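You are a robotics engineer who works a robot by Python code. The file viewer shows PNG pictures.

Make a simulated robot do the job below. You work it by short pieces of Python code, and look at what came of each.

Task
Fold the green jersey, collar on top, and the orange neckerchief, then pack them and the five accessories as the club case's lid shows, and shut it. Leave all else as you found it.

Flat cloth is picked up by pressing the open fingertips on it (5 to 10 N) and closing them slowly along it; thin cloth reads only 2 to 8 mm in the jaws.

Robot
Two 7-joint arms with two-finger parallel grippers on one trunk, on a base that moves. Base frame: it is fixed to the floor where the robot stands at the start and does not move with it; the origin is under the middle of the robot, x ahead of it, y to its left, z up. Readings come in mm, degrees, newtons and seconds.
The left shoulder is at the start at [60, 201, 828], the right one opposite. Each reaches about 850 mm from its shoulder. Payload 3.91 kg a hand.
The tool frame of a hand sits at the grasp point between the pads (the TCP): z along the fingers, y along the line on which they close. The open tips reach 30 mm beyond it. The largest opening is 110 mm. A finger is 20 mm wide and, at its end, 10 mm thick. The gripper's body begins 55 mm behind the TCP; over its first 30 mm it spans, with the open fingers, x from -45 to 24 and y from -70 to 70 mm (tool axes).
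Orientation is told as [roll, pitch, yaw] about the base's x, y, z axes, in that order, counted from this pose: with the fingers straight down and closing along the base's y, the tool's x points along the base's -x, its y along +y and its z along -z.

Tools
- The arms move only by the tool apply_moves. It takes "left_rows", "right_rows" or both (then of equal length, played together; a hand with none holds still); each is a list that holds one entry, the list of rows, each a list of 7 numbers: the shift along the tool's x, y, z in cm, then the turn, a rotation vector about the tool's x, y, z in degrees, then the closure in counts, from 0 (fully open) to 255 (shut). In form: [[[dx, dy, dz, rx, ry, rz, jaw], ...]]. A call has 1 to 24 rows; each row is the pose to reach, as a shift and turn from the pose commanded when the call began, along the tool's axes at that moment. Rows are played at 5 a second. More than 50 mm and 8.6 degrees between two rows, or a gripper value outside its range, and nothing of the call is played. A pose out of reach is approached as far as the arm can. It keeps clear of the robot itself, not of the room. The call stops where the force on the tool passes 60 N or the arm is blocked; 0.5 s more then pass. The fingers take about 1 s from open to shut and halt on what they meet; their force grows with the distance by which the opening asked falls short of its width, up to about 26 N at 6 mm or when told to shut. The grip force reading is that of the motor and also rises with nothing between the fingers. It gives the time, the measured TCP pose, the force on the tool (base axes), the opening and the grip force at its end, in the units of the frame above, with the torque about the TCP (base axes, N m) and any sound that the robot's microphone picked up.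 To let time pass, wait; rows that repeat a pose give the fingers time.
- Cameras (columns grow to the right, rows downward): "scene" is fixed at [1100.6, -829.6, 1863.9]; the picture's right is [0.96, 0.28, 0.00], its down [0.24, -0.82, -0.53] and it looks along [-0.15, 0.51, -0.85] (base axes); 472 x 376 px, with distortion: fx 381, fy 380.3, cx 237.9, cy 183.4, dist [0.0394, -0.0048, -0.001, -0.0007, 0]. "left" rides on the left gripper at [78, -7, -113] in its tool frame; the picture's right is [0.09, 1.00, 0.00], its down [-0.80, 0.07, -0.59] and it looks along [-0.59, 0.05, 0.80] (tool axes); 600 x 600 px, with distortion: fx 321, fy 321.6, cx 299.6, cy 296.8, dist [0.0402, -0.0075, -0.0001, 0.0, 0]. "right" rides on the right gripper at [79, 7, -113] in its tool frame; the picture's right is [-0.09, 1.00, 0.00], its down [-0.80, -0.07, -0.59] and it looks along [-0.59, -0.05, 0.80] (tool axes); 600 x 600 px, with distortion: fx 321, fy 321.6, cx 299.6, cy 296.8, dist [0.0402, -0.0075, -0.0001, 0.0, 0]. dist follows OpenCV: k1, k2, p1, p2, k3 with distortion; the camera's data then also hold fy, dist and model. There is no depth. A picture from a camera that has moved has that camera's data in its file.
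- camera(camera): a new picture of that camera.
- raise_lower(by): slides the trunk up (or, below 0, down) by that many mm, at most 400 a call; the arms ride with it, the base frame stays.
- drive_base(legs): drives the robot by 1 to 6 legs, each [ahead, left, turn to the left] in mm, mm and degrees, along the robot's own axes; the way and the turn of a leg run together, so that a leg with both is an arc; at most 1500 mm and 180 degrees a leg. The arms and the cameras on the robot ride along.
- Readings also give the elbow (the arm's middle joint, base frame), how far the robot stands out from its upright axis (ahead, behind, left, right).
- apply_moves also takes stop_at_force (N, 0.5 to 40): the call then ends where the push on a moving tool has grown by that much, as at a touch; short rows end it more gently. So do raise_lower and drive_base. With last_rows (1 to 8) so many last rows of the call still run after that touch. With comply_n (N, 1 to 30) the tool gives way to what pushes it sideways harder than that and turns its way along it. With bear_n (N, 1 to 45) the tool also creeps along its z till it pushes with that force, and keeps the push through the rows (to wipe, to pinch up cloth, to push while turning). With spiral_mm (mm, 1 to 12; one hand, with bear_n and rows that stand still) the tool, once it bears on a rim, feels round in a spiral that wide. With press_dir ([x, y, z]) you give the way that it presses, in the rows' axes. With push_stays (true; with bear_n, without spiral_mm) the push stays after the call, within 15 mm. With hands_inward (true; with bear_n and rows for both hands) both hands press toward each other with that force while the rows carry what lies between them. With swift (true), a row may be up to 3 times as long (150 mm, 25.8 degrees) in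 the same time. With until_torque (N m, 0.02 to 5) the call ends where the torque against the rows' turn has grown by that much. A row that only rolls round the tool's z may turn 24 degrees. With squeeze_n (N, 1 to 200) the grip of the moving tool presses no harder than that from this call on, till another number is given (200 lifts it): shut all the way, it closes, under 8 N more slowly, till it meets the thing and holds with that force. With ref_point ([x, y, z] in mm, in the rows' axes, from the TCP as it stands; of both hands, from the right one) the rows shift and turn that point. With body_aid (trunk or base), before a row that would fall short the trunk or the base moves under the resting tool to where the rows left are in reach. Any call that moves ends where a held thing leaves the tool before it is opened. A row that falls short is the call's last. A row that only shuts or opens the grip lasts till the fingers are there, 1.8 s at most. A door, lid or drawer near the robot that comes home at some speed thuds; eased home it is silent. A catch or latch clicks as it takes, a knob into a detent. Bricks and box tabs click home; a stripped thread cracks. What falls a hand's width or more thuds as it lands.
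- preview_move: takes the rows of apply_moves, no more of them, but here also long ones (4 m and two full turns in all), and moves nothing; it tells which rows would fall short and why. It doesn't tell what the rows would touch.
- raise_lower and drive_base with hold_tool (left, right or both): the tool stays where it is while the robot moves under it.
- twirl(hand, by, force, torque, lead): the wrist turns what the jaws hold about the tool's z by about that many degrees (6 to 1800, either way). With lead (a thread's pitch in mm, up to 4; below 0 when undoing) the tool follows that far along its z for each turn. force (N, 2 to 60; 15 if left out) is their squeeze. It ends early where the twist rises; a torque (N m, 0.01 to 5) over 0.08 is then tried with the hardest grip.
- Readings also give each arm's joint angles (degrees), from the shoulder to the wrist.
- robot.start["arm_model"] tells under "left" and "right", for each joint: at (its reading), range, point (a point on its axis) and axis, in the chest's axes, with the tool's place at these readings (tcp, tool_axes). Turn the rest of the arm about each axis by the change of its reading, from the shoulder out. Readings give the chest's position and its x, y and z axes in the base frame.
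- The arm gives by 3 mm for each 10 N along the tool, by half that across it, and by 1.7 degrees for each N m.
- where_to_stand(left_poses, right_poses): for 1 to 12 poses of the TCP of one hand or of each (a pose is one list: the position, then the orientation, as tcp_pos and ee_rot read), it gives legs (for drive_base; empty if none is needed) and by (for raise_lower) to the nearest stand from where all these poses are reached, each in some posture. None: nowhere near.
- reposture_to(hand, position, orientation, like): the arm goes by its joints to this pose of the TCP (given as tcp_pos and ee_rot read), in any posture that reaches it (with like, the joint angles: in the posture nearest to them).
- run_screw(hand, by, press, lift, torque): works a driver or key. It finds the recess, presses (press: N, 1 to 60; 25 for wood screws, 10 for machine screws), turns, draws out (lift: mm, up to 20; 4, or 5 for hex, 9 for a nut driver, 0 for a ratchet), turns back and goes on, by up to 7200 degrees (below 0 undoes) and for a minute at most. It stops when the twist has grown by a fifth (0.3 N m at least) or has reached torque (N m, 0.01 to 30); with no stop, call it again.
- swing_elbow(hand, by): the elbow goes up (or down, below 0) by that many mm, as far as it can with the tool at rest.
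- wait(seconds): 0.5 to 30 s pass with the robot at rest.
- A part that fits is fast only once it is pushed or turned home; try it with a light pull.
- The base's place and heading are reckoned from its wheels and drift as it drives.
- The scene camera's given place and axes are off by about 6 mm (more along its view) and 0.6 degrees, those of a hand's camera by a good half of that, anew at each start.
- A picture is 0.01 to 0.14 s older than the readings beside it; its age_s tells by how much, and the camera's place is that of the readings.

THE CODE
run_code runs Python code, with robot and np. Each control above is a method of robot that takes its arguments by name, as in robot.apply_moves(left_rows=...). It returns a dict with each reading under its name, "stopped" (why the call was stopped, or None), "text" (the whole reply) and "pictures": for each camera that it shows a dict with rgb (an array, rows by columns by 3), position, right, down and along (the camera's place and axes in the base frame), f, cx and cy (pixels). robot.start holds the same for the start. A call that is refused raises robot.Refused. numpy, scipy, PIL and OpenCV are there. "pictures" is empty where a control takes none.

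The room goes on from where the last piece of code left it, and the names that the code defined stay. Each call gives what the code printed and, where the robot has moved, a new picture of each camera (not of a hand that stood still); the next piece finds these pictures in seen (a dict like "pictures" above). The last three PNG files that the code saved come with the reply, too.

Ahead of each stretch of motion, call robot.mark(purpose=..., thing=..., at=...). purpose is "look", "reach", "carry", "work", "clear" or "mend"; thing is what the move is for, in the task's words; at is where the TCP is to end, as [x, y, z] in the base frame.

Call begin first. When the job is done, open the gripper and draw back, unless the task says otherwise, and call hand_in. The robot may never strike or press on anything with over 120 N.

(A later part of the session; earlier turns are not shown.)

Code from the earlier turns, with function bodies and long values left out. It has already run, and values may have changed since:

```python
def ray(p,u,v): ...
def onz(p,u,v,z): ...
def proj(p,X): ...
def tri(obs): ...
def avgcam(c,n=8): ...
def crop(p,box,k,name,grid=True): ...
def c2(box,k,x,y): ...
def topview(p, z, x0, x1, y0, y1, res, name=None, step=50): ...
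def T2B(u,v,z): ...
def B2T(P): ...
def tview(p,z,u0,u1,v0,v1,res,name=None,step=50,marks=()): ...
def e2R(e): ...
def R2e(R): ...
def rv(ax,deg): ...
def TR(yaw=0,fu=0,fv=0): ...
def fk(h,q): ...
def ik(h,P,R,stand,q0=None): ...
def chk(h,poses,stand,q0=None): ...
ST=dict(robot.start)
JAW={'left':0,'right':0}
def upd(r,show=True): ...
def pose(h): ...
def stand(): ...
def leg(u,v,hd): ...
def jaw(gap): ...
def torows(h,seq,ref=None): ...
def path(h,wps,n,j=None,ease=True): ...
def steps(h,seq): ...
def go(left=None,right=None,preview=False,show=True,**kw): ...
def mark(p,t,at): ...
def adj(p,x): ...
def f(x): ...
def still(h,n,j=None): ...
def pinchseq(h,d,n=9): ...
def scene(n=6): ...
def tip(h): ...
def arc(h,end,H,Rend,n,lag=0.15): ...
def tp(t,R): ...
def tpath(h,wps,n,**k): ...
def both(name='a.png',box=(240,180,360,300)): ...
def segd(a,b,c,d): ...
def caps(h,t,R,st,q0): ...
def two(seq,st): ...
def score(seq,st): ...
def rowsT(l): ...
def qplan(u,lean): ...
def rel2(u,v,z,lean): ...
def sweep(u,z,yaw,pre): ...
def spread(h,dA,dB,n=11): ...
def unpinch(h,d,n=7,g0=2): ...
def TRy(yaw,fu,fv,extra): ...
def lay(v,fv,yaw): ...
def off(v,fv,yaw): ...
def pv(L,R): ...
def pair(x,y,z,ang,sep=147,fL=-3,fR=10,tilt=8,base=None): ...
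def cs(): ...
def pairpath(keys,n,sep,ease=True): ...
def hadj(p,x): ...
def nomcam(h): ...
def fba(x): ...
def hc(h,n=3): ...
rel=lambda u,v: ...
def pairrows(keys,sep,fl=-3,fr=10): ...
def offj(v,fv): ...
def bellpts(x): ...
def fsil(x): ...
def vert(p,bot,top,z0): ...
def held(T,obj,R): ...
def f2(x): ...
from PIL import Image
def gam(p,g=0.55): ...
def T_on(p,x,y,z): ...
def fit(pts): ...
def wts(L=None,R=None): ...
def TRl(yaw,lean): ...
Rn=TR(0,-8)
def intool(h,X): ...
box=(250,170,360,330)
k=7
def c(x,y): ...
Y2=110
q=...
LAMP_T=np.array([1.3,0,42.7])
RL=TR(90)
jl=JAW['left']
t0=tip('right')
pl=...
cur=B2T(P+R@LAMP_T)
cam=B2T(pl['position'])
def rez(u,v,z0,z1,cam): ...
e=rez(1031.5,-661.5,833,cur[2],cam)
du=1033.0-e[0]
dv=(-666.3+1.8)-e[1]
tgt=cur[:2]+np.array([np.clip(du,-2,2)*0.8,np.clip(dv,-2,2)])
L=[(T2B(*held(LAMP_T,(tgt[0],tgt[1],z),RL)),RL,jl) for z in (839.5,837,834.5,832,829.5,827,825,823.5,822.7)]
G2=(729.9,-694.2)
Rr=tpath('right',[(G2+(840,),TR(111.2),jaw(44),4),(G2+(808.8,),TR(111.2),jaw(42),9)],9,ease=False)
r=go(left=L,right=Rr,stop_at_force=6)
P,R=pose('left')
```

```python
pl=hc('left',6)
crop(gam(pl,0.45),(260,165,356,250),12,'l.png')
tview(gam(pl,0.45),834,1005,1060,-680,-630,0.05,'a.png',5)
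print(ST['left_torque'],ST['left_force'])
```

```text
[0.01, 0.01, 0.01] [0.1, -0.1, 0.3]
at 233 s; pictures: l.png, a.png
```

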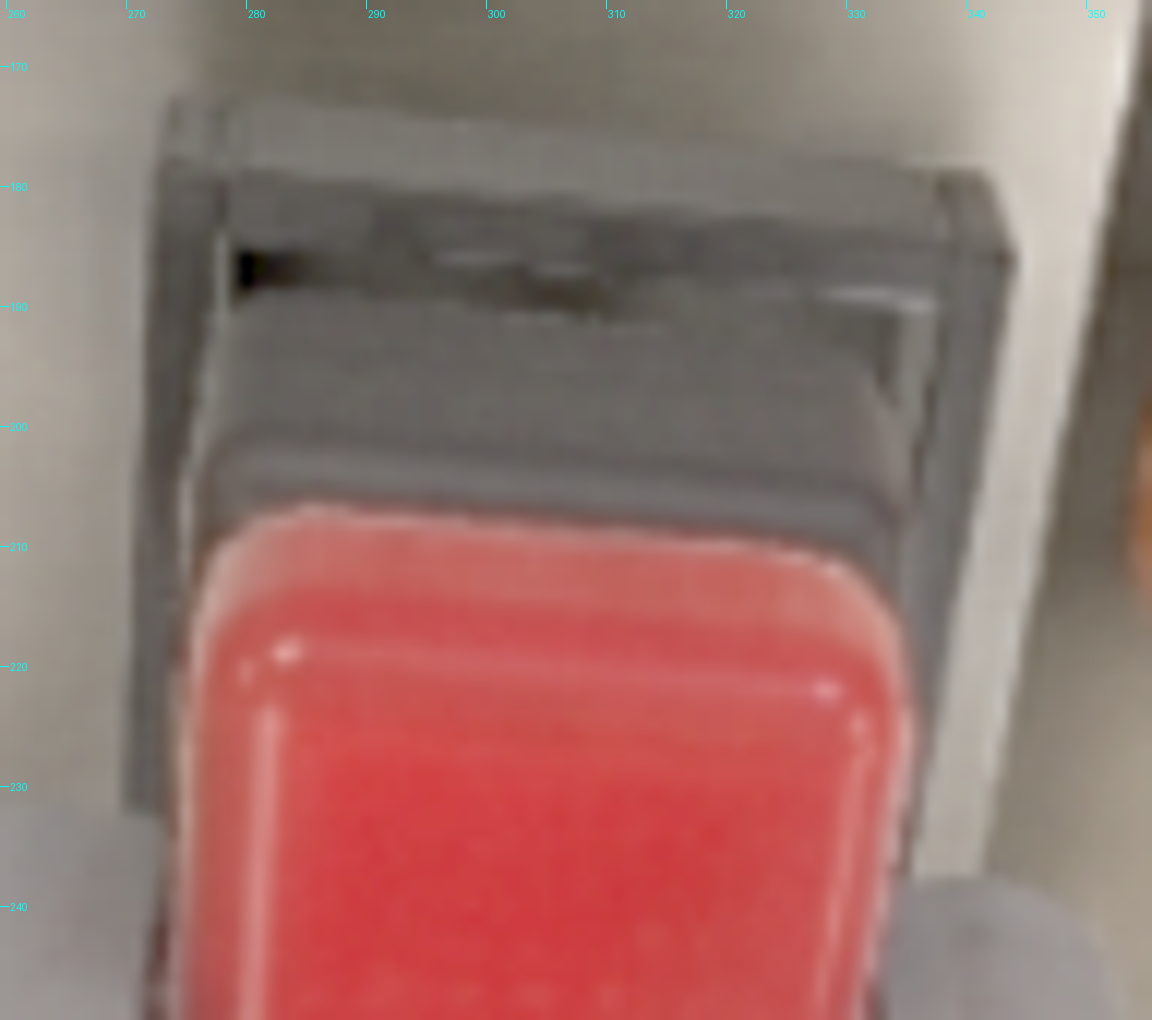

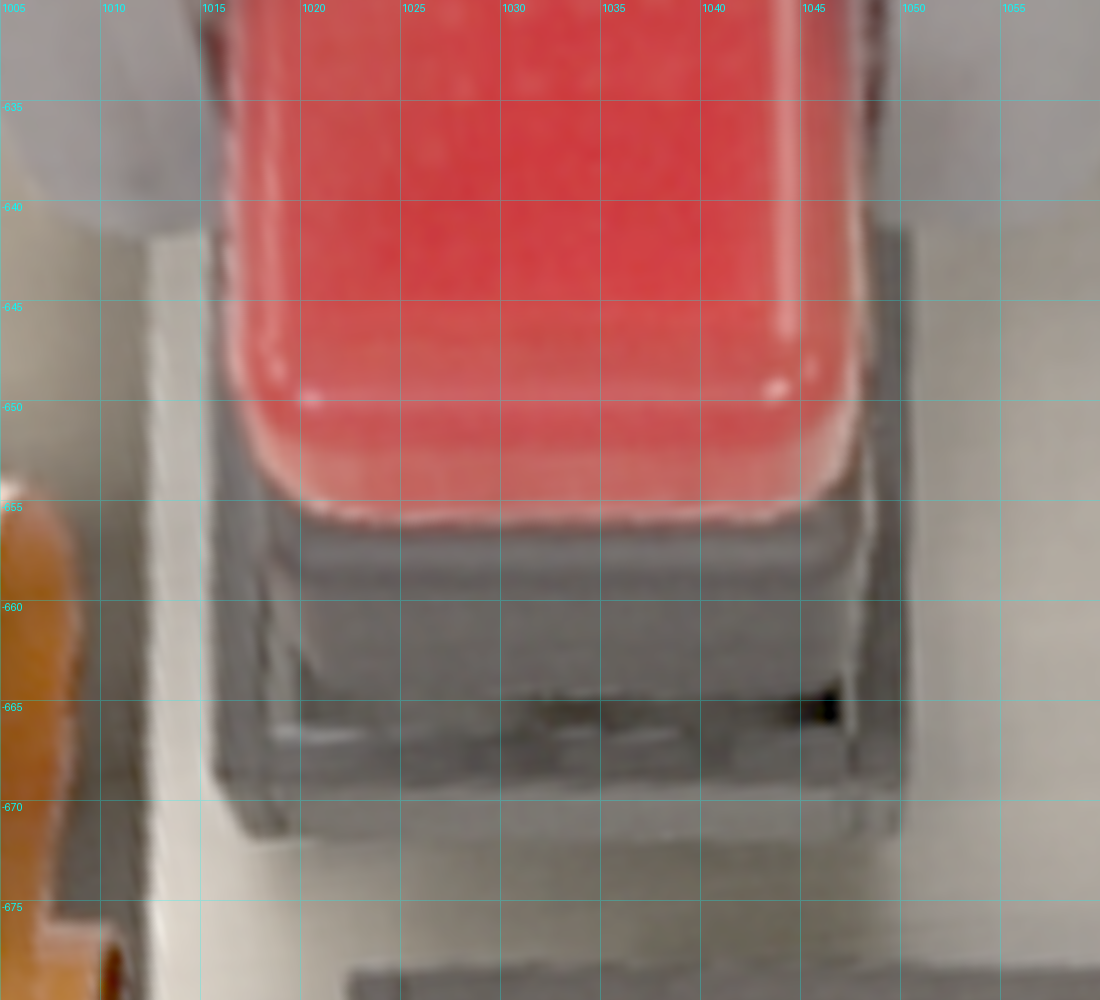

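```python
P,R=pose('left'); cur=B2T(P+R@LAMP_T)
tgt=cur[:2]+np.array([-0.9,-1.0])
RL2=TR(90.2)
L=[(T2B(*held(LAMP_T,(tgt[0],tgt[1],z),RL2)),RL2,jl) for z in (835.3,834,832,830,828,826,824.5,823.5)]
Rr=tpath('right',[(G2+(808.8,),TR(111.2),jaw(42))],8,ease=False)
r=go(left=L,right=Rr,stop_at_force=6)
P,R=pose('left'); print(B2T(P+R@LAMP_T), tip('right'))
pl=hc('left',4)
tview(gam(pl,0.45),834,1005,1060,-680,-630,0.07,'a.png',5)
```

```text
t 235.6 stopped None
  left T [1032.2 -638.   866.7] rot [0.1, 0.2, 102.9] F [0.  0.5 0. ] gap 27.0 gf 17.0 q [-40.1, 86.4, -30.3, 42.2, 15.6, 65.2, 116.9]
  right T [ 729.7 -693.6  838.6] rot [0.1, 0.0, 123.9] F [ 0.   0.1 -0.2] gap 43.7 gf 0.1 q [-6.6, 44.5, -7.5, 140.8, -107.0, 15.6, -2.3]
  > left joints allow a turn about the tool's z of: [310.0, -60.0]
  > right joints allow a turn about the tool's z of: [90.0, -220.0]
  > stops so far: 1
[1032.1 -639.5  824. ] [ 729.6 -693.6  808.6]
at 236 s; pictures: scene, right, left, a.png
```

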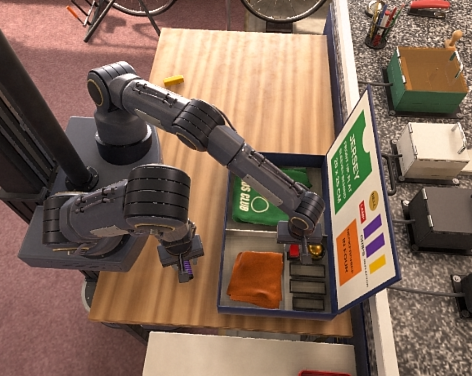

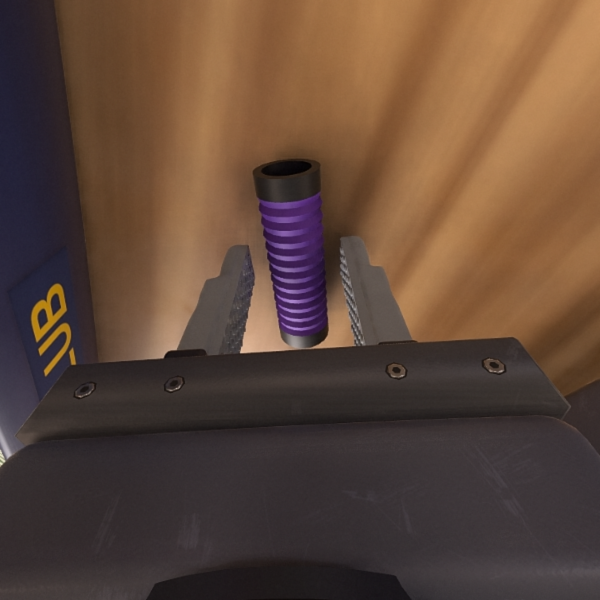

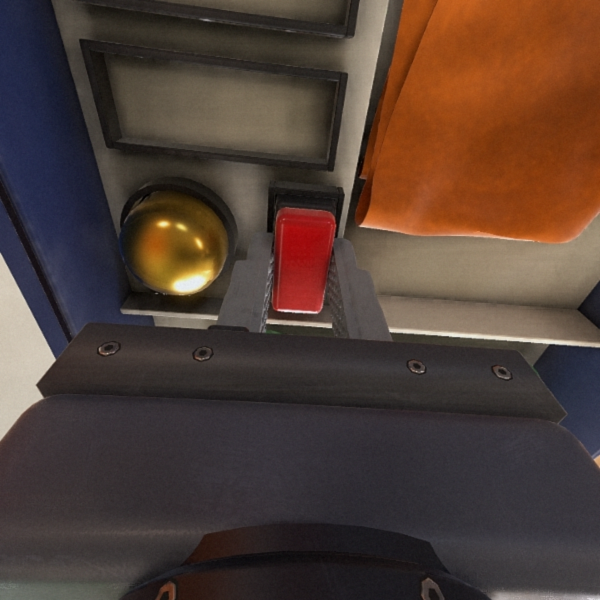

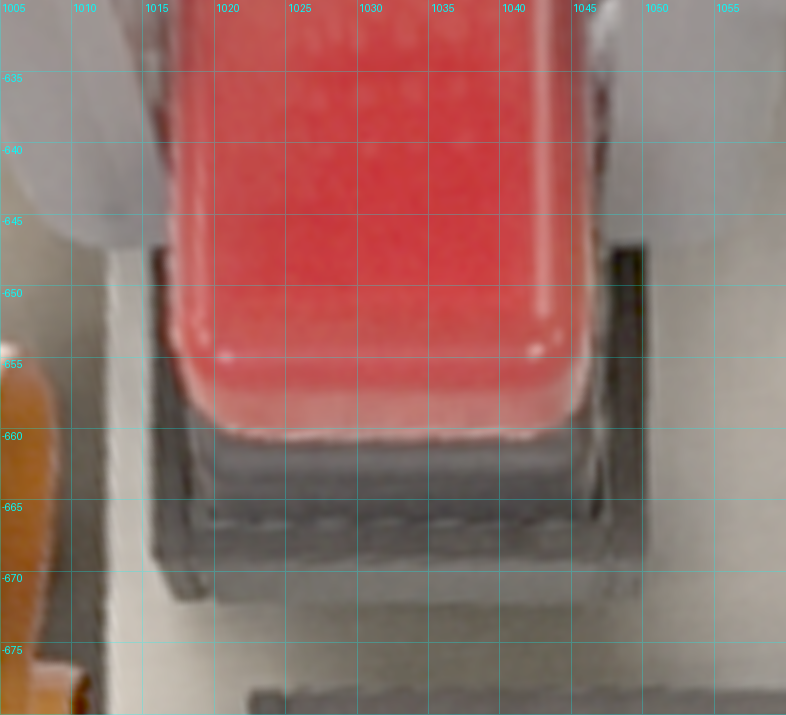

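```python
pr0=hc('right',4)
mark('reach','purple grip',tp(G2+(808.8,),TR(111.2)))
r=go(left=still('left',2,jaw(36)),right=still('right',2,255),squeeze_n=18)
pr=hc('right',5)
def toolview(h,p,zt,x0,x1,y0,y1,res,name,step=5,Rref=None):
    "picture laid on the plane through tool point (0,0,zt); axes: tool x to the right, y up"
    P,R=pose(h)
    if Rref is None: Rref=R
    O=P+R[:,2]*zt
    xs=np.arange(x0,x1,res);ys=np.arange(y1,y0,-res);X,Y=np.meshgrid(xs,ys)
    W=O+X.reshape(-1,1)*Rref[:,0]+Y.reshape(-1,1)*Rref[:,1]
    uv=proj(p,W).astype(np.float32)
    import cv2
    from PIL import ImageDraw
    im=Image.fromarray(cv2.remap(p['rgb'],uv[:,0].reshape(X.shape),uv[:,1].reshape(X.shape),cv2.INTER_CUBIC))
    d=ImageDraw.Draw(im,'RGBA')
    for x in range(int(np.ceil(x0/step)*step),int(x1),step):
        px=(x-x0)/res;d.line([(px,0),(px,im.height)],fill=(0,255,255,70));d.text((px+2,2),str(x),fill=(0,255,255,255))
    for y in range(int(np.ceil(y0/step)*step),int(y1),step):
        py=(y1-y)/res;d.line([(0,py),(im.width,py)],fill=(0,255,255,70));d.text((2,py+2),str(y),fill=(0,255,255,255))
    im.save(name)
P,R=pose('right'); za=B2T(P)[2]-(800.6+13.3); print(za)
toolview('right',gam(pr,0.6),za,-65,55,-22,22,0.08,'a.png')
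```

```text
t 237.0 stopped None
  left T [1032.1 -638.3  865.8] rot [0.2, -0.3, 102.9] F [0.1 0.2 0.4] gap 36.1 gf 0.1 q [-40.2, 86.9, -30.5, 41.4, 15.4, 65.9, 117.2]
  right T [ 729.5 -693.8  838.7] rot [0.0, -0.2, 123.9] F [-0.4  0.3  0.6] gap 26.2 gf 16.7 q [-6.3, 44.3, -7.4, 140.9, -107.5, 15.4, -2.1]
  > left joints allow a turn about the tool's z of: [310.0, -60.0]
  > right joints allow a turn about the tool's z of: [90.0, -220.0]
  > stops so far: 1
24.800000000000068
at 237 s; pictures: scene, right, left, a.png
```

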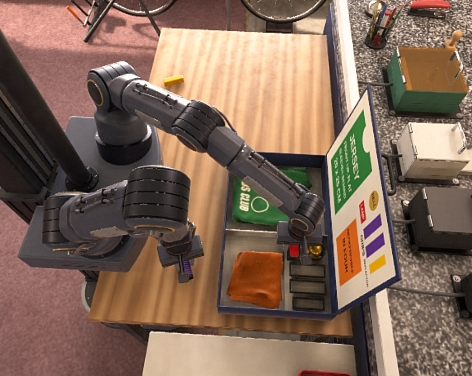

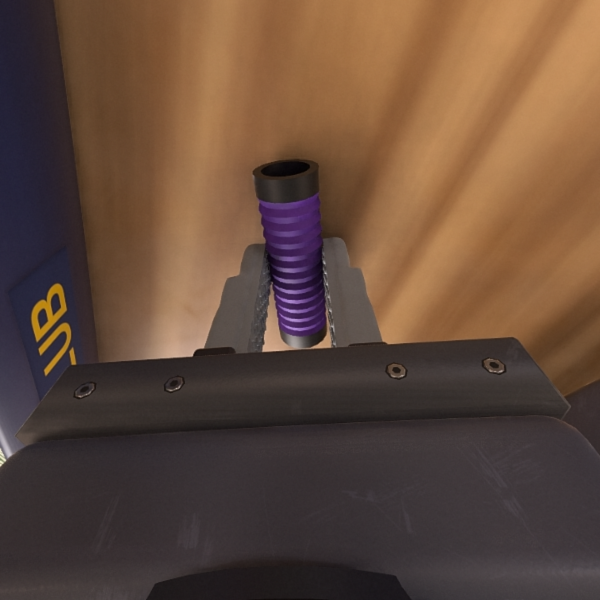

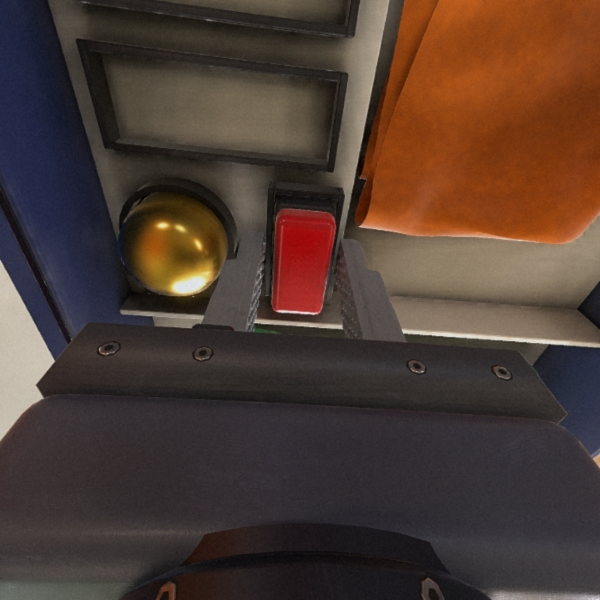

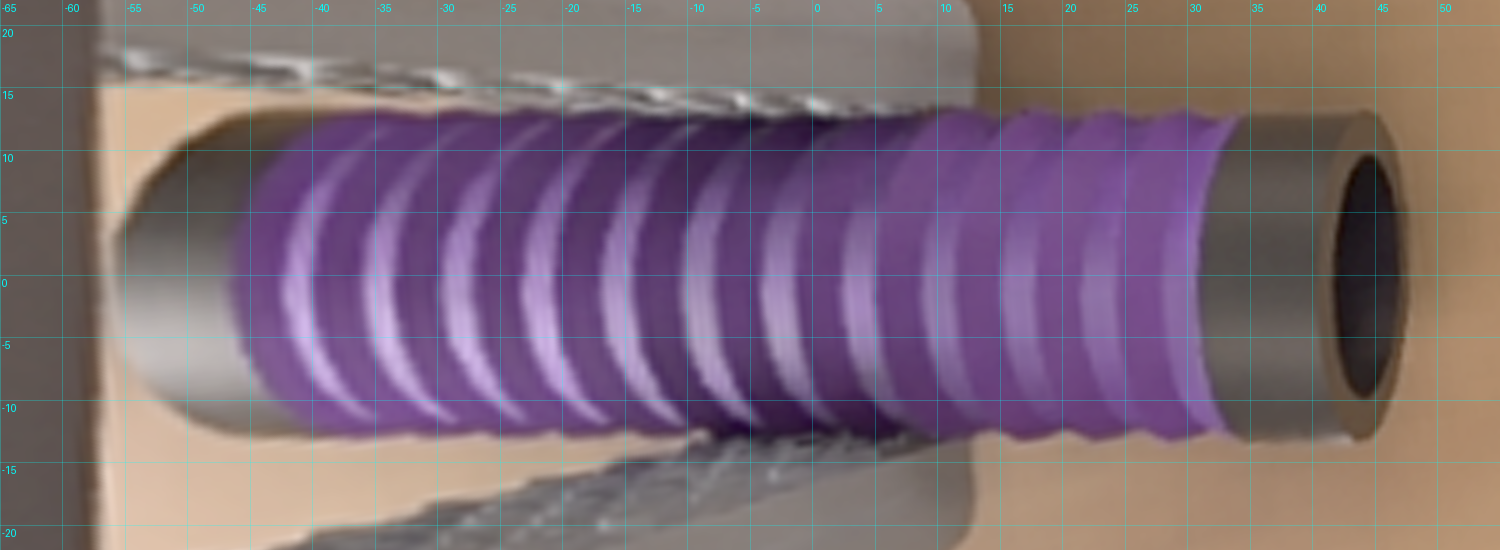

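```python
GRIP_T=np.array([0.6,0,24.8]); jr=JAW['right']
S2=(1072.5,-740.5)
mark('carry','purple grip',held(GRIP_T,S2+(853,),TR(0)))
H=lambda p,R_:held(GRIP_T,p,R_)
Rr=path('right',[(H((735,-695,865),TR(104)),TR(104),jr,3.2),(H((775,-705,905),TR(84)),TR(84),jr,7),(H((900,-730,912),TR(42)),TR(42),jr,13.6),(H((1030,-740,895),TR(8)),TR(8),jr,19.5),(H(S2+(853,),TR(0)),TR(0),jr,23)],24)
G1=(595,-111.5); Y1=13.4; LN1=12
t0=tip('left')
L=tpath('left',[((t0[0],t0[1]+1,866),TR(90),jaw(36),1.6),((1015,-600,892),TRl(85,1),jaw(38),3.8),((930,-420,912),TRl(64,4),jaw(42),9.4),((780,-215,905),TRl(38,8),jaw(46),16),((640,-120,885),TRl(18,11),jaw(48),20.8),(G1+(858,),TRl(Y1,LN1),jaw(48),23)],24)
r=go(left=L,right=Rr,preview=True)
q=ST['left_joint angles']
for x in L[3::4]:
    q,e,pts=ik('left',x[0],x[1],stand(),q);print('   ',q,round(e,2),pts[3])
```

```text
steps [(np.float64(40.7), np.float64(4.3)), (np.float64(24.8), np.float64(6.4))]
every row is in reach
    [-34.8  73.7 -11.9  53.3  -7.3  64.4 119.5] 0.0 [ 783.6 -452.8 1262.5]
    [-25.5  52.9  -4.8  85.8 -22.8  51.7 108.7] 0.0 [ 760.3 -350.9 1341. ]
    [-12.   34.5  -3.  113.  -37.5  39.7  94.7] 0.0 [ 704.2 -253.4 1384.8]
    [  9.5  17.1  -3.7 133.7 -53.6  27.3  73. ] 0.0 [ 614.7 -185.4 1407.3]
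    [ 51.3   4.7  -2.5 144.5 -44.8   8.2  10.2] 0.02 [ 534.  -176.  1418.4]
    [ 77.5  11.1  -3.5 145.8 -81.5  -8.6  13.9] 0.01 [ 530.9 -138.3 1399. ]
at 237 s; pictures: scene
```

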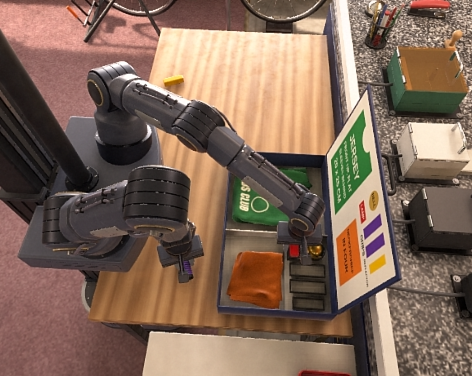

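```python
Lw=[((1015,-600,892),TRl(85,1)),((930,-420,912),TRl(64,4)),((780,-215,905),TRl(38,8)),((640,-120,885),TRl(18,11)),(G1+(858,),TRl(Y1,LN1)),(G1+(809,),TRl(Y1,LN1)),(G1+(880,),TRl(Y1,LN1)),((680,-140,905),TRl(10,LN1)),((800,-260,915),TRl(5,LN1)),((950,-500,915),TRl(0,LN1)),((1069,-695,880),TRl(0,LN1)),((1069,-695,836),TRl(0,LN1))]
Rw=[((735,-695,880),TR(104)),((775,-705,905),TR(84)),((900,-730,912),TR(42)),((1072,-740,880),TR(0)),((1072,-740,840),TR(0)),((1072,-740,840),TR(0)),((1072,-740,900),TR(0)),((950,-850,960),TR(0)),((880,-900,980),TR(0)),((880,-900,980),TR(0)),((880,-900,980),TR(0)),((880,-900,980),TR(0))]
txt=pv(Lw,Rw);print(txt)
if 'every row is in reach' in txt:
    r=go(left=L,right=Rr)
    pl=hc('left',4);pr=hc('right',4)
    tview(gam(pr,0.6),833,1010,1135,-810,-670,0.12,'a.png',10)
    tview(pl,813,530,660,-160,-60,0.12,'b.png',10)
```

```text
every row is in reach
t 243.6 stopped None
  left T [ 590.1 -111.5  883.3] rot [-0.2, -12.2, 26.0] F [0.1 0.5 0.2] gap 46.0 gf 0.0 q [115.8, 14.9, 37.0, 145.6, 6.5, -1.8, -77.0]
  right T [1072.8 -740.4  879.2] rot [-0.3, -0.2, 12.7] F [-0.6  0.2 -0.4] gap 26.2 gf 16.9 q [-0.9, 61.3, -8.5, 63.6, -15.8, 55.0, 5.8]
  > left joints allow a turn about the tool's z of: [180.0, -330.0]
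  > right joints allow a turn about the tool's z of: [200.0, -200.0]
  > stops so far: 1
at 244 s; pictures: scene, right, left, a.png, b.png
```

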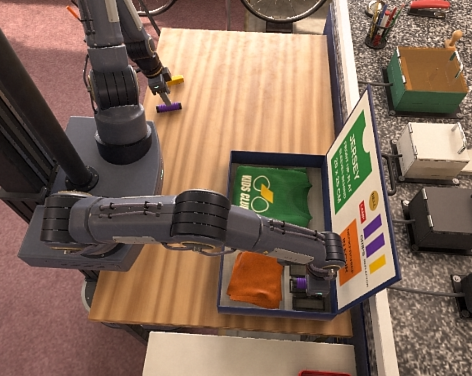

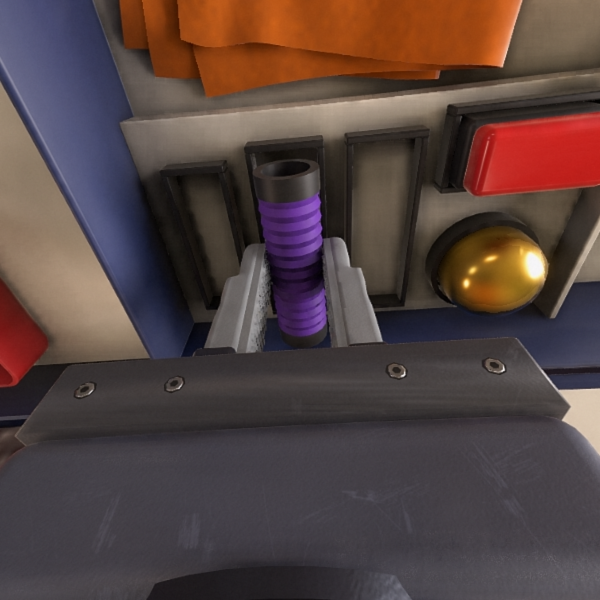

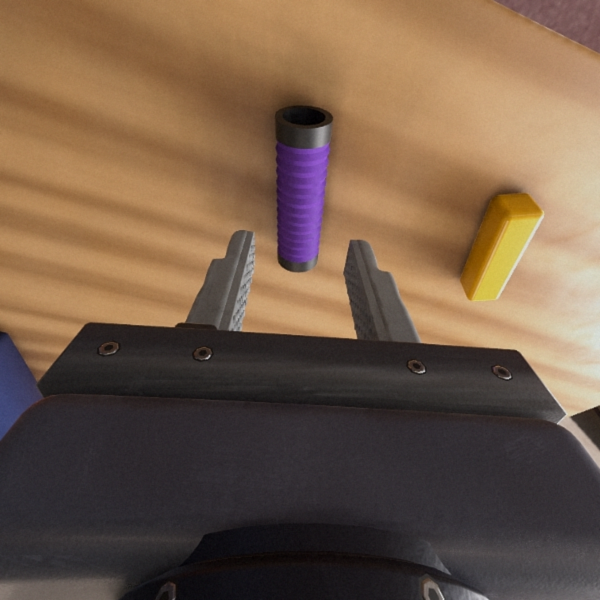

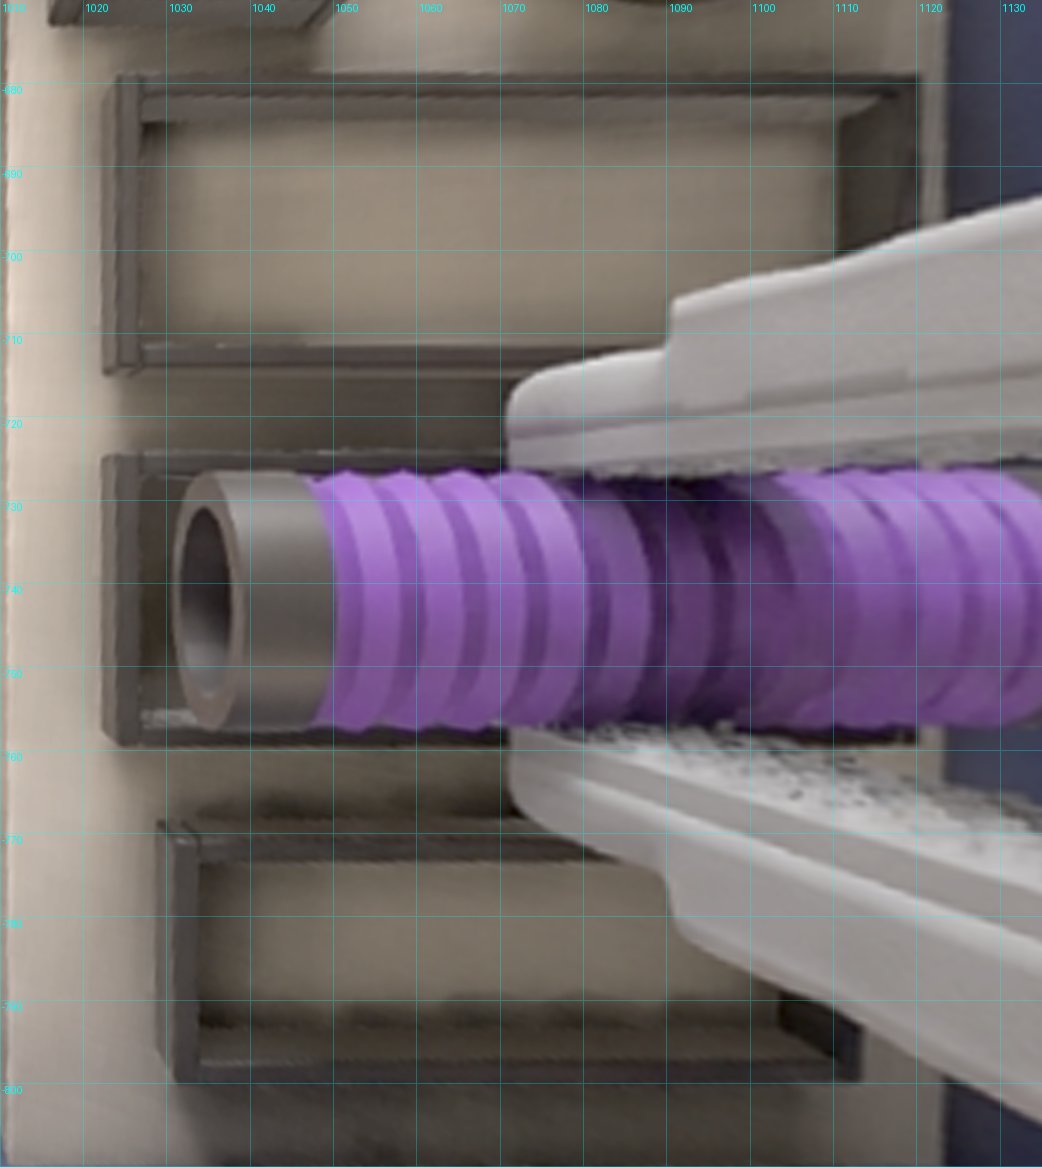

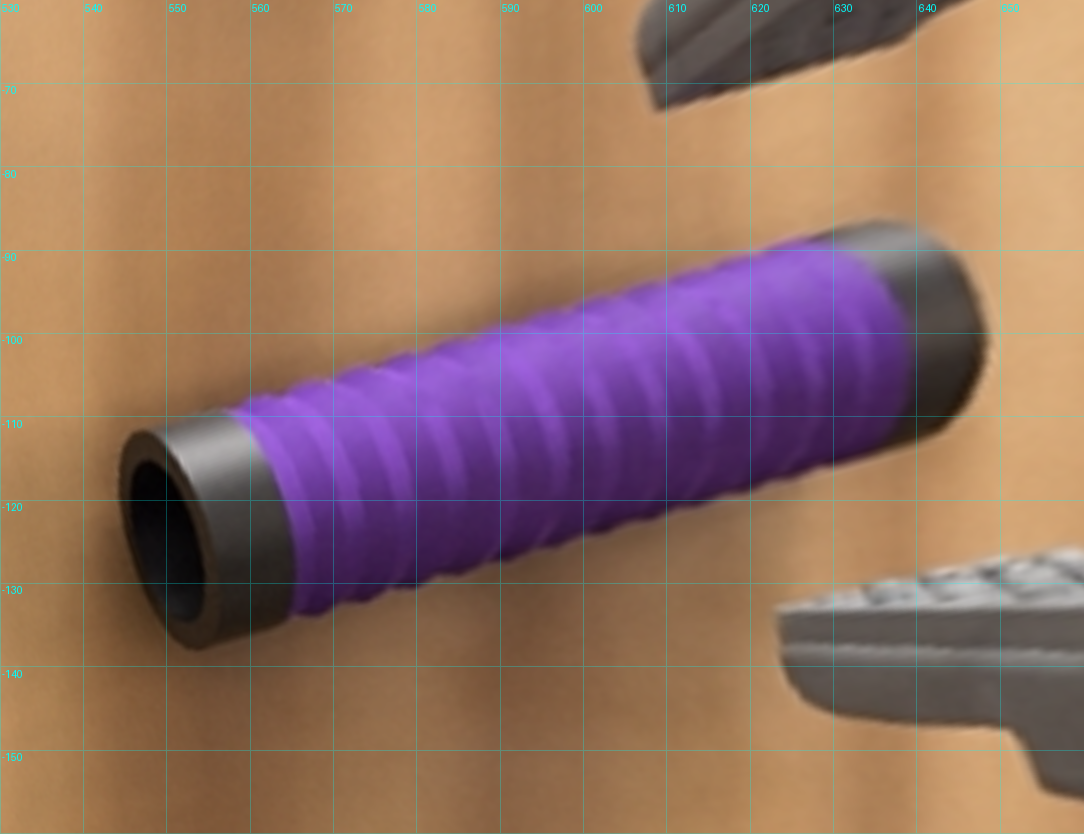

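```python
P,R=pose('right'); cur=B2T(P+R@GRIP_T); print(cur)
S2=(cur[0]-0.7,cur[1]-1.2)
mark('carry','purple grip',H(S2+(840.8,),TR(0)))
Rr=[(T2B(*H(S2+(z,),TR(0))),TR(0),jr) for z in (852.5,850.5,848.5,846.5,845,843.5,842.2,841.3,840.8)]
G1=(592.6,-112.5);Y1=16
L=tpath('left',[(G1+(838,),TRl(Y1,LN1),jaw(44),3),(G1+(808.8,),TRl(Y1,LN1),jaw(42),9)],9,ease=False)
r=go(left=L,right=Rr,preview=True)
if 'every row is in reach' in r['text']:
    r=go(left=L,right=Rr,stop_at_force=6)
    print(tip('left'),tip('right'))
    pr=hc('right',4)
    tview(gam(pr,0.6),833,1010,1135,-810,-670,0.15,'a.png',10)
```

```text
[1072.3 -740.5  854.4]
steps [(np.float64(5.8), np.float64(0.9)), (np.float64(2.4), np.float64(0.4))]
every row is in reach
t 245.9 stopped None
  left T [ 586.  -114.3  838.4] rot [-0.3, -11.8, 28.4] F [-0.3  0.6  0.2] gap 42.9 gf 0.1 q [106.7, 27.9, 26.6, 144.4, 9.8, -13.9, -81.9]
  right T [1071.8 -742.3  865.8] rot [0.2, -0.1, 12.2] F [-0.2  0.1 -0.3] gap 26.2 gf 16.6 q [0.0, 62.5, -8.3, 63.5, -15.4, 53.7, 5.8]
  > left joints allow a turn about the tool's z of: [210.0, -300.0]
  > right joints allow a turn about the tool's z of: [200.0, -200.0]
  > stops so far: 1
[ 591.9 -112.8  809. ] [1071.8 -742.2  835.8]
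at 246 s; pictures: scene, right, left, a.png
```

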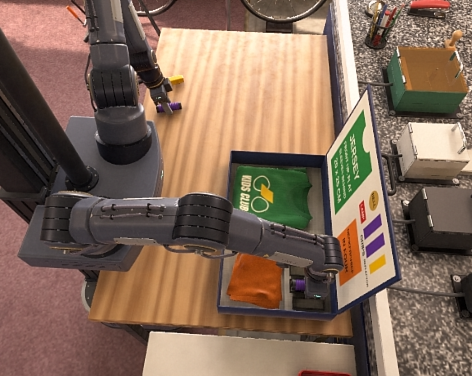

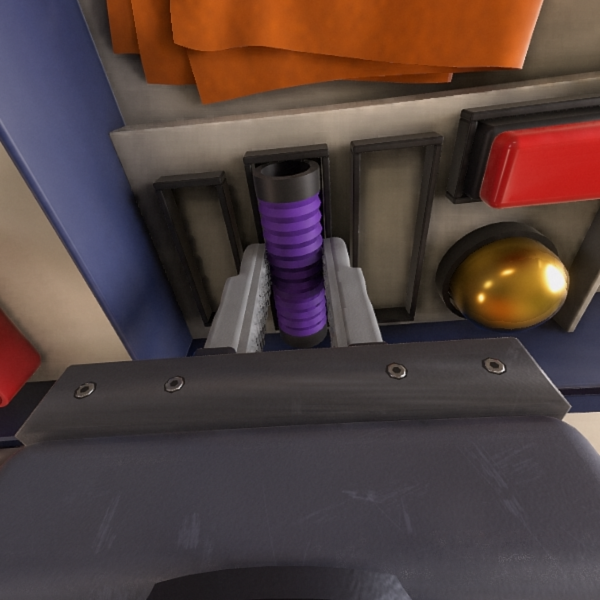

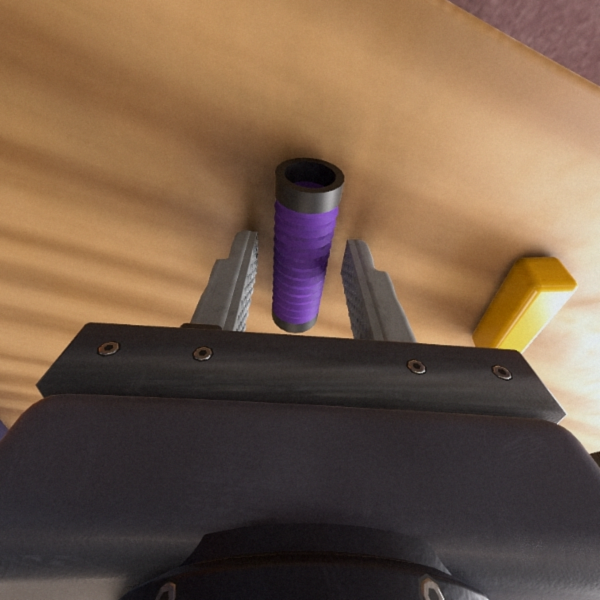

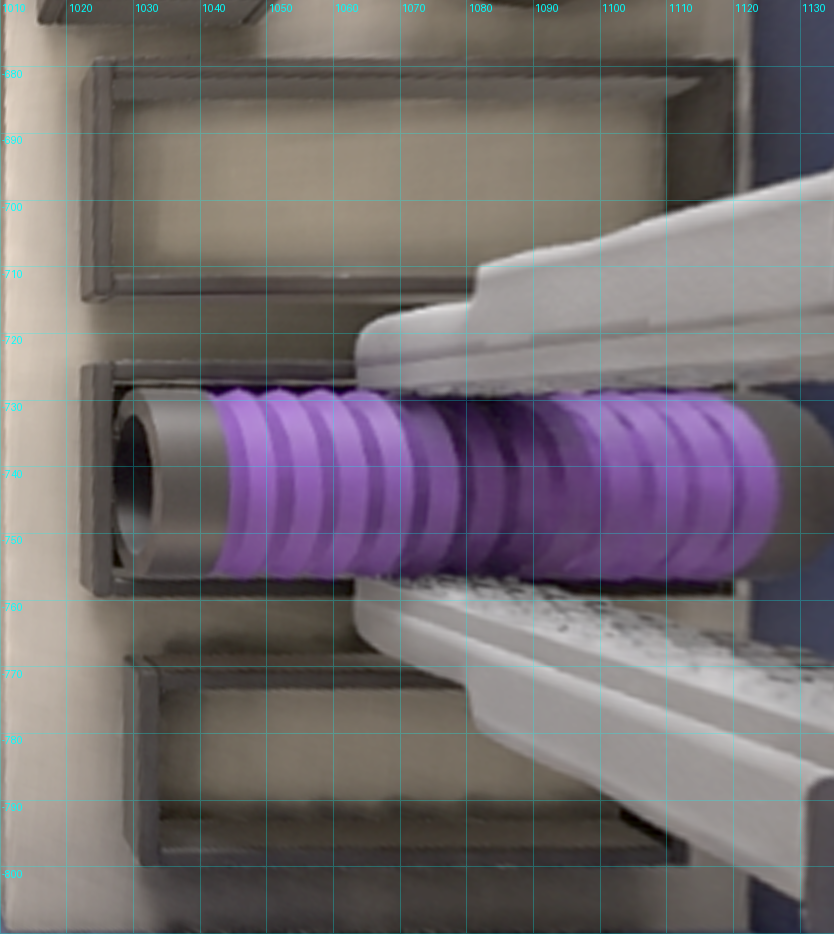

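```python
mark('reach','purple grip',tp(G1+(808.8,),TRl(Y1,LN1)))
r=go(left=still('left',2,255),right=still('right',2,jaw(34)),squeeze_n=18)
pl=hc('left',5)
P,R=pose('left'); Rh=TR(Y1)
za=(B2T(P)[2]-(799.5+13.2))/np.cos(np.radians(LN1)); print(za)
toolview('left',gam(pl,0.6),za,-65,55,-22,22,0.1,'a.png',Rref=Rh)
import copy
acc=[scene()['rgb'].astype(float) for _ in range(4)]
ps=scene(); ps['rgb']=np.mean(acc,0).astype(np.uint8)
crop(gam(ps,0.7),(355,135,420,215),14,'b.png')
print(B2T(ps['position']), ST['trunk travel left (down, up)'])
```

```text
t 247.7 stopped None
  left T [ 586.5 -113.8  838.3] rot [-0.3, -11.6, 28.4] F [-0.2  0.4  0.3] gap 26.2 gf 14.5 q [105.9, 27.7, 26.0, 144.2, 10.2, -13.5, -81.8]
  right T [1071.9 -742.   866.1] rot [0.1, 0.0, 12.2] F [-0.3  0.3  0. ] gap 34.2 gf 0.1 q [-0.1, 62.5, -8.4, 63.5, -15.4, 53.8, 5.8]
  > left joints allow a turn about the tool's z of: [210.0, -300.0]
  > right joints allow a turn about the tool's z of: [200.0, -200.0]
  > stops so far: 1
26.171919228544656
[  901.5 -1055.1  1859.3] [-553.0, 37.0]
at 248 s; pictures: scene, right, left, a.png, b.png
```

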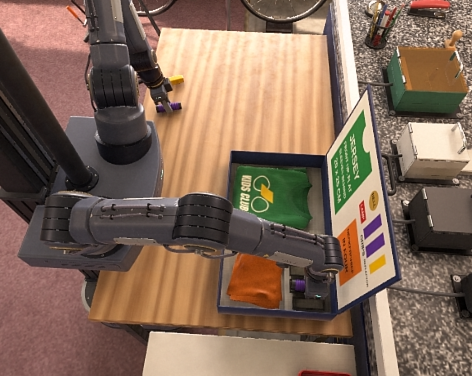

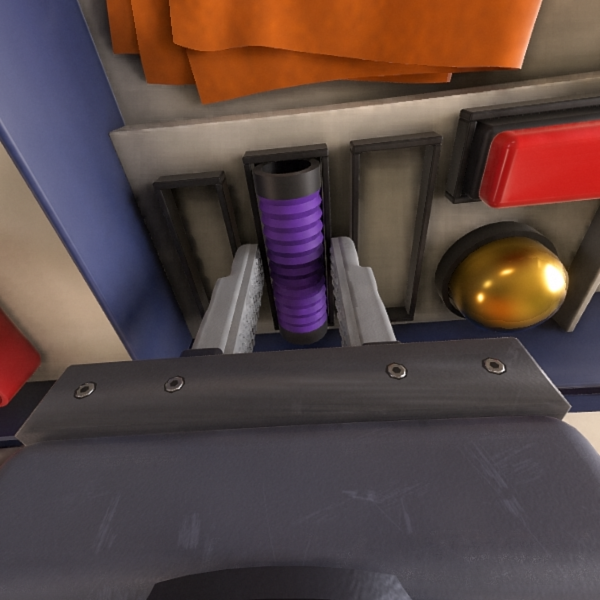

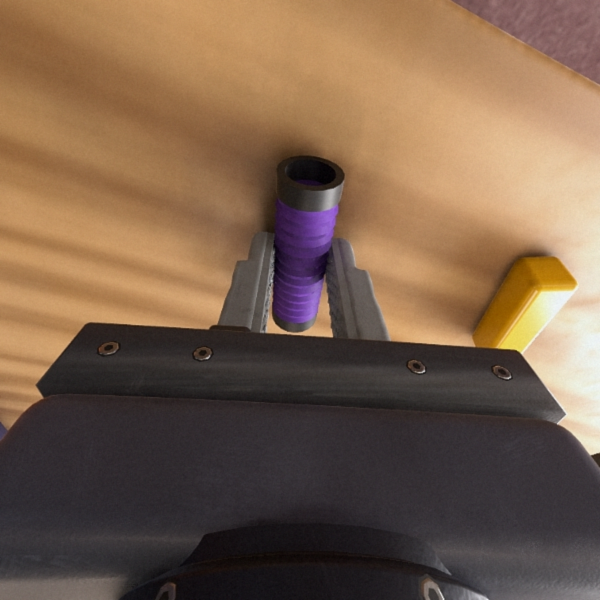

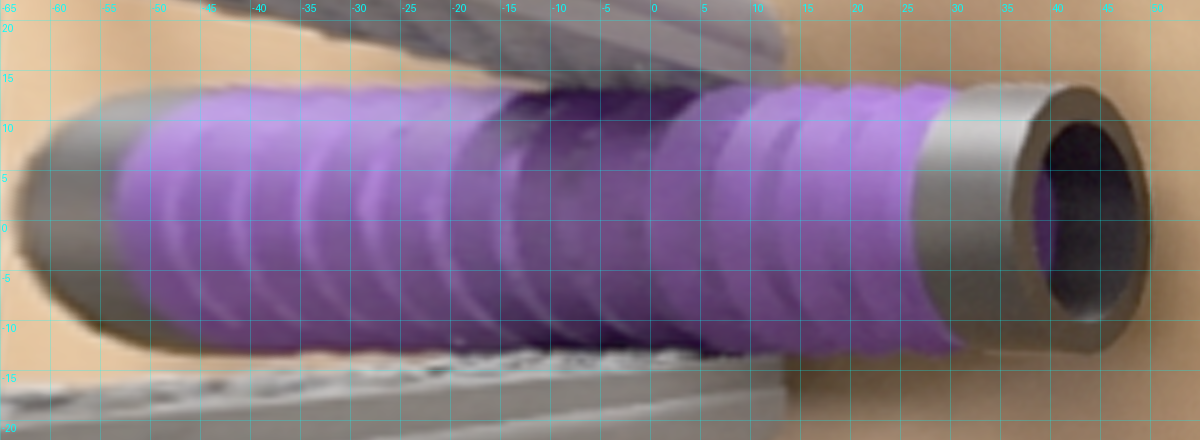

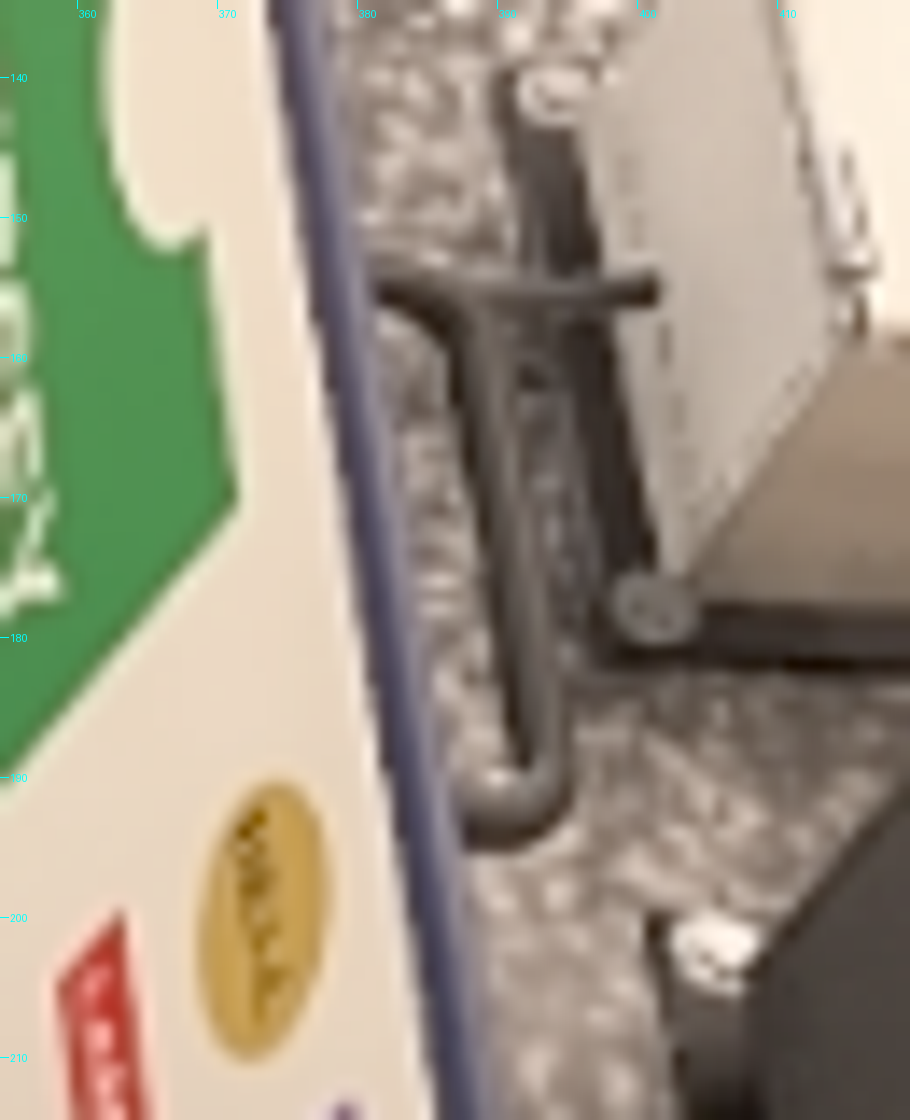

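```python
def rayT(p,x,y):
    o,d=ray(p,x,y);return B2T(o),B2T(o+d)-B2T(o)
def onv(p,x,y,v):
    o,d=rayT(p,x,y);return o+d*(v-o[1])/d[1]
def onu(p,x,y,u):
    o,d=rayT(p,x,y);return o+d*(u-o[0])/d[0]
crop(gam(ps,0.7),(380,255,415,300),16,'a.png'); crop(gam(ps,0.7),(350,72,385,117),16,'b.png'); crop(gam(ps,0.7),(318,290,353,335),16,'c.png')
im=Image.new('RGB',(1680,720)); [im.paste(Image.open(n),(560*i,0)) for i,n in enumerate(('a.png','b.png','c.png'))]; im.save('d.png')
import os; [os.remove(n) for n in ('a.png','b.png','c.png')]
for u in (1195,1205,1215,1225,1235):
    a=onu(ps,388,155,u);b=onu(ps,393.7,192.5,u);print(u,a,b,(a[1]+b[1])/2)
for u in (1175,1181,1189):
    print(u,onu(ps,368,85.5,u),onu(ps,401,279,u))
```

```text
1195 [1195.  -562.5 1191.5] [1195.  -652.3 1186.7] -607.3822882040382
1205 [1205.  -545.7 1168.8] [1205.  -638.5 1163.8] -592.1252650056049
1215 [1215.  -528.9 1146. ] [1215.  -624.8 1140.9] -576.8682418071716
1225 [1225.  -512.1 1123.3] [1225.  -611.1 1118. ] -561.6112186087382
1235 [1235.  -495.4 1100.5] [1235.  -597.3 1095. ] -546.3541954103049
1175 [1175.  -362.  1195.2] [1175.  -835.  1198.7]
1181 [1181.  -346.8 1180.6] [1181.  -830.2 1184.2]
1189 [1189.  -326.5 1161.2] [1189.  -823.8 1164.9]
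at 248 s; pictures: d.png
```

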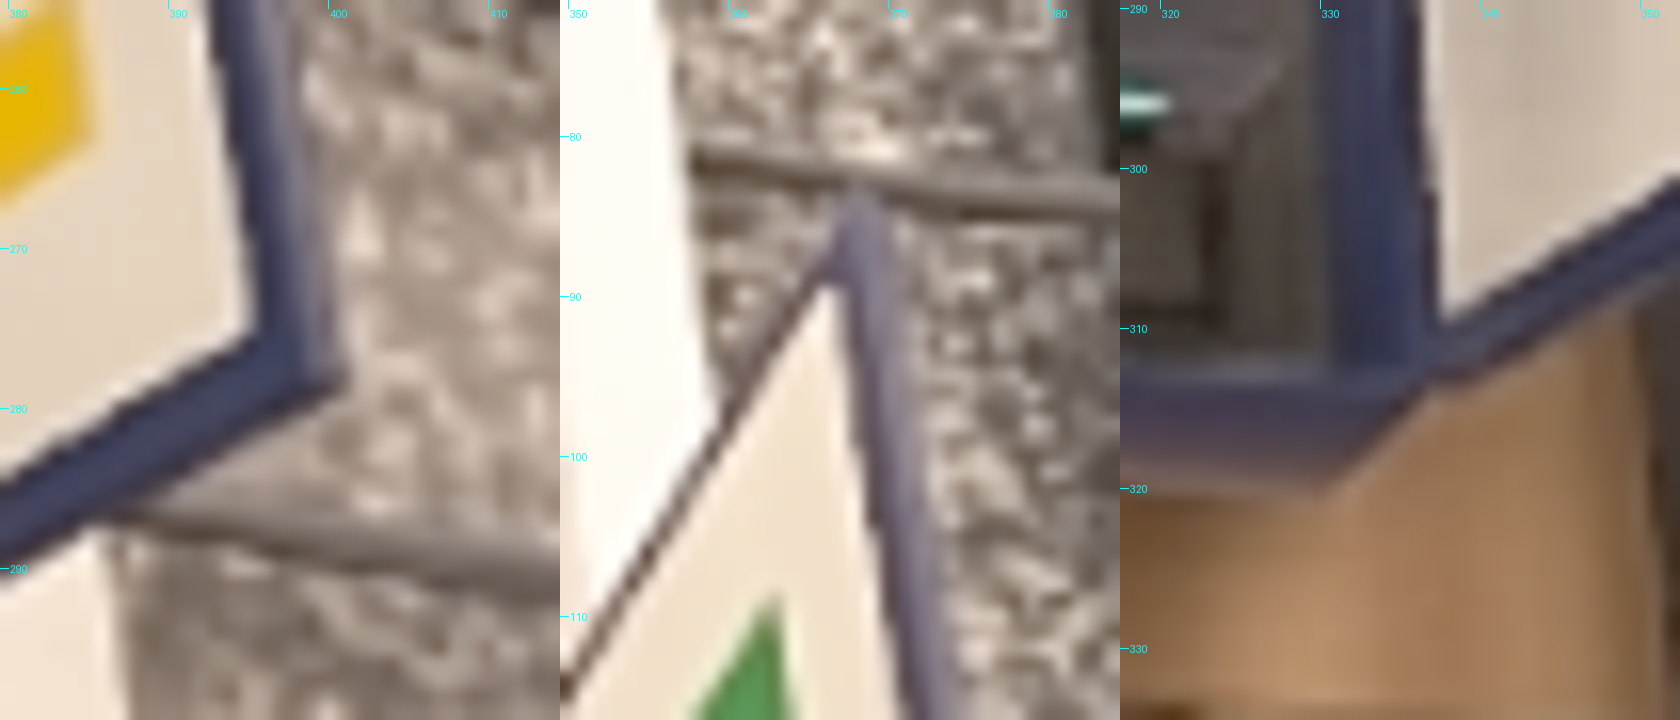

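```python
G1_T=np.array([-0.6,0,26.3]); jl=JAW['left']
S1=(1070.0,-695.5); R1=TRl(0,LN1)
H1=lambda p,R_:held(G1_T,p,R_)
mark('carry','purple grip',H1(S1+(853,),R1))
W=lambda p,y,t:(H1(p,TRl(y,LN1)),TRl(y,LN1),jl,t)
L=path('left',[W((598,-110,865),15,2.4),W((680,-140,905),11,5.6),W((800,-265,920),6,10.6),W((945,-500,920),1,17),W((1045,-660,895),0,21.4),W(S1+(854,),0,24)],24)
t0=tip('right'); RF=TR(90,32)
Rr=tpath('right',[((t0[0],t0[1],872),TR(0),jaw(34),2.2),((1042,-752,965),TR(20,7),jaw(36),7.5),((1050,-758,1110),TR(56,18),jaw(38),15),((1110,-754,1208),TR(82,28),jaw(40),21),((1152,-750,1222),RF,jaw(40),24)],24)
r=go(left=L,right=Rr,preview=True)
q=ST['right_joint angles']
for x in Rr[3::4]:
    q,e,pts=ik('right',x[0],x[1],stand(),q);print('   ',q,round(e,2),pts[3],pts[5])
if 'every row is in reach' in r['text']:
    r=go(left=L,right=Rr)
    pl=hc('left',4);pr=hc('right',4)
    tview(gam(pl,0.6),834,1010,1135,-810,-670,0.12,'a.png',10)
```

```text
steps [(np.float64(51.3), np.float64(1.3)), (np.float64(22.1), np.float64(5.3))]
every row is in reach
    [  0.5  54.7  -2.8  67.2 -21.4  57.3   3.3] 0.0 [ 792.8 -783.8 1292.6] [1057.7 -742.8 1133.1]
    [  0.4  40.9   0.3  78.3 -24.9  55.3 -10.4] 0.0 [ 738.3 -803.7 1349.1] [1010.9 -751.9 1206.5]
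    [ -1.7  32.3   1.7  78.  -25.8  58.8 -30.4] 0.0 [ 697.3 -807.5 1380. ] [ 989.6 -753.8 1284.9]
    [ -4.3  27.    2.   73.2 -25.1  62.7 -51.4] 0.0 [ 669.8 -807.  1396.5] [ 975.1 -756.5 1356.8]
    [ -6.9  30.9   1.9  57.6 -24.7  67.3 -72.2] 0.0 [ 689.  -794.4 1389.4] [ 997.4 -754.  1413.7]
    [ -7.7  37.6   1.2  45.7 -24.   67.5 -83.9] 0.0 [ 721.1 -780.6 1370.8] [1027.5 -750.1 1421.3]
Traceback (most recent call last):
  File "code104", line 15, in <module>
    r=go(left=L,right=Rr)
  File "code9", line 54, in go
    r=robot.apply_moves(**a,**kw)
Refused: row 18 steps farther than a row can; nothing moved
at 248 s; pictures: scene
```

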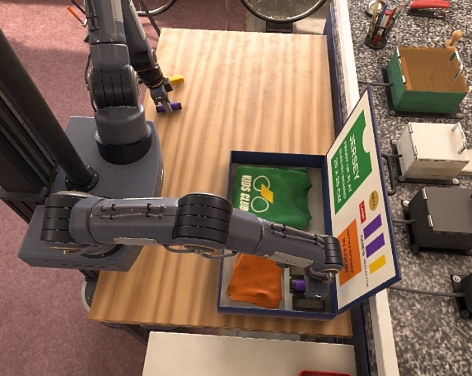

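```python
L=path('left',[W((598,-110,865),15,2.0),W((680,-140,905),11,4.9),W((800,-265,920),6,9.7),W((945,-500,920),1,16.8),W((1045,-660,895),0,21.8),W(S1+(854,),0,24)],24)
r=go(left=L,right=Rr,preview=True)
if 'every row is in reach' in r['text'] and steps('left',L)[0]<49.5:
    r=go(left=L,right=Rr)
    pl=hc('left',4);pr=hc('right',4)
    tview(gam(pl,0.6),834,1010,1135,-810,-670,0.12,'a.png',10)
```

```text
steps [(np.float64(44.0), np.float64(1.5)), (np.float64(22.1), np.float64(5.3))]
every row is in reach
t 253.8 stopped None
  left T [1065.4 -695.2  879.4] rot [0.2, -12.3, 12.7] F [-0.4  0.6 -0.1] gap 26.2 gf 15.0 q [-27.0, 93.5, 35.5, 28.2, -64.6, 71.0, 52.1]
  right T [1136.4 -751.5 1247.3] rot [-32.0, -0.1, 102.9] F [-0.4 -0.   0. ] gap 40.3 gf 0.0 q [-3.3, 36.5, 10.9, 47.5, -31.2, 68.2, -81.2]
  > left joints allow a turn about the tool's z of: [220.0, -120.0]
  > right joints allow a turn about the tool's z of: [270.0, -90.0]
  > stops so far: 1
at 254 s; pictures: scene, right, left, a.png
```

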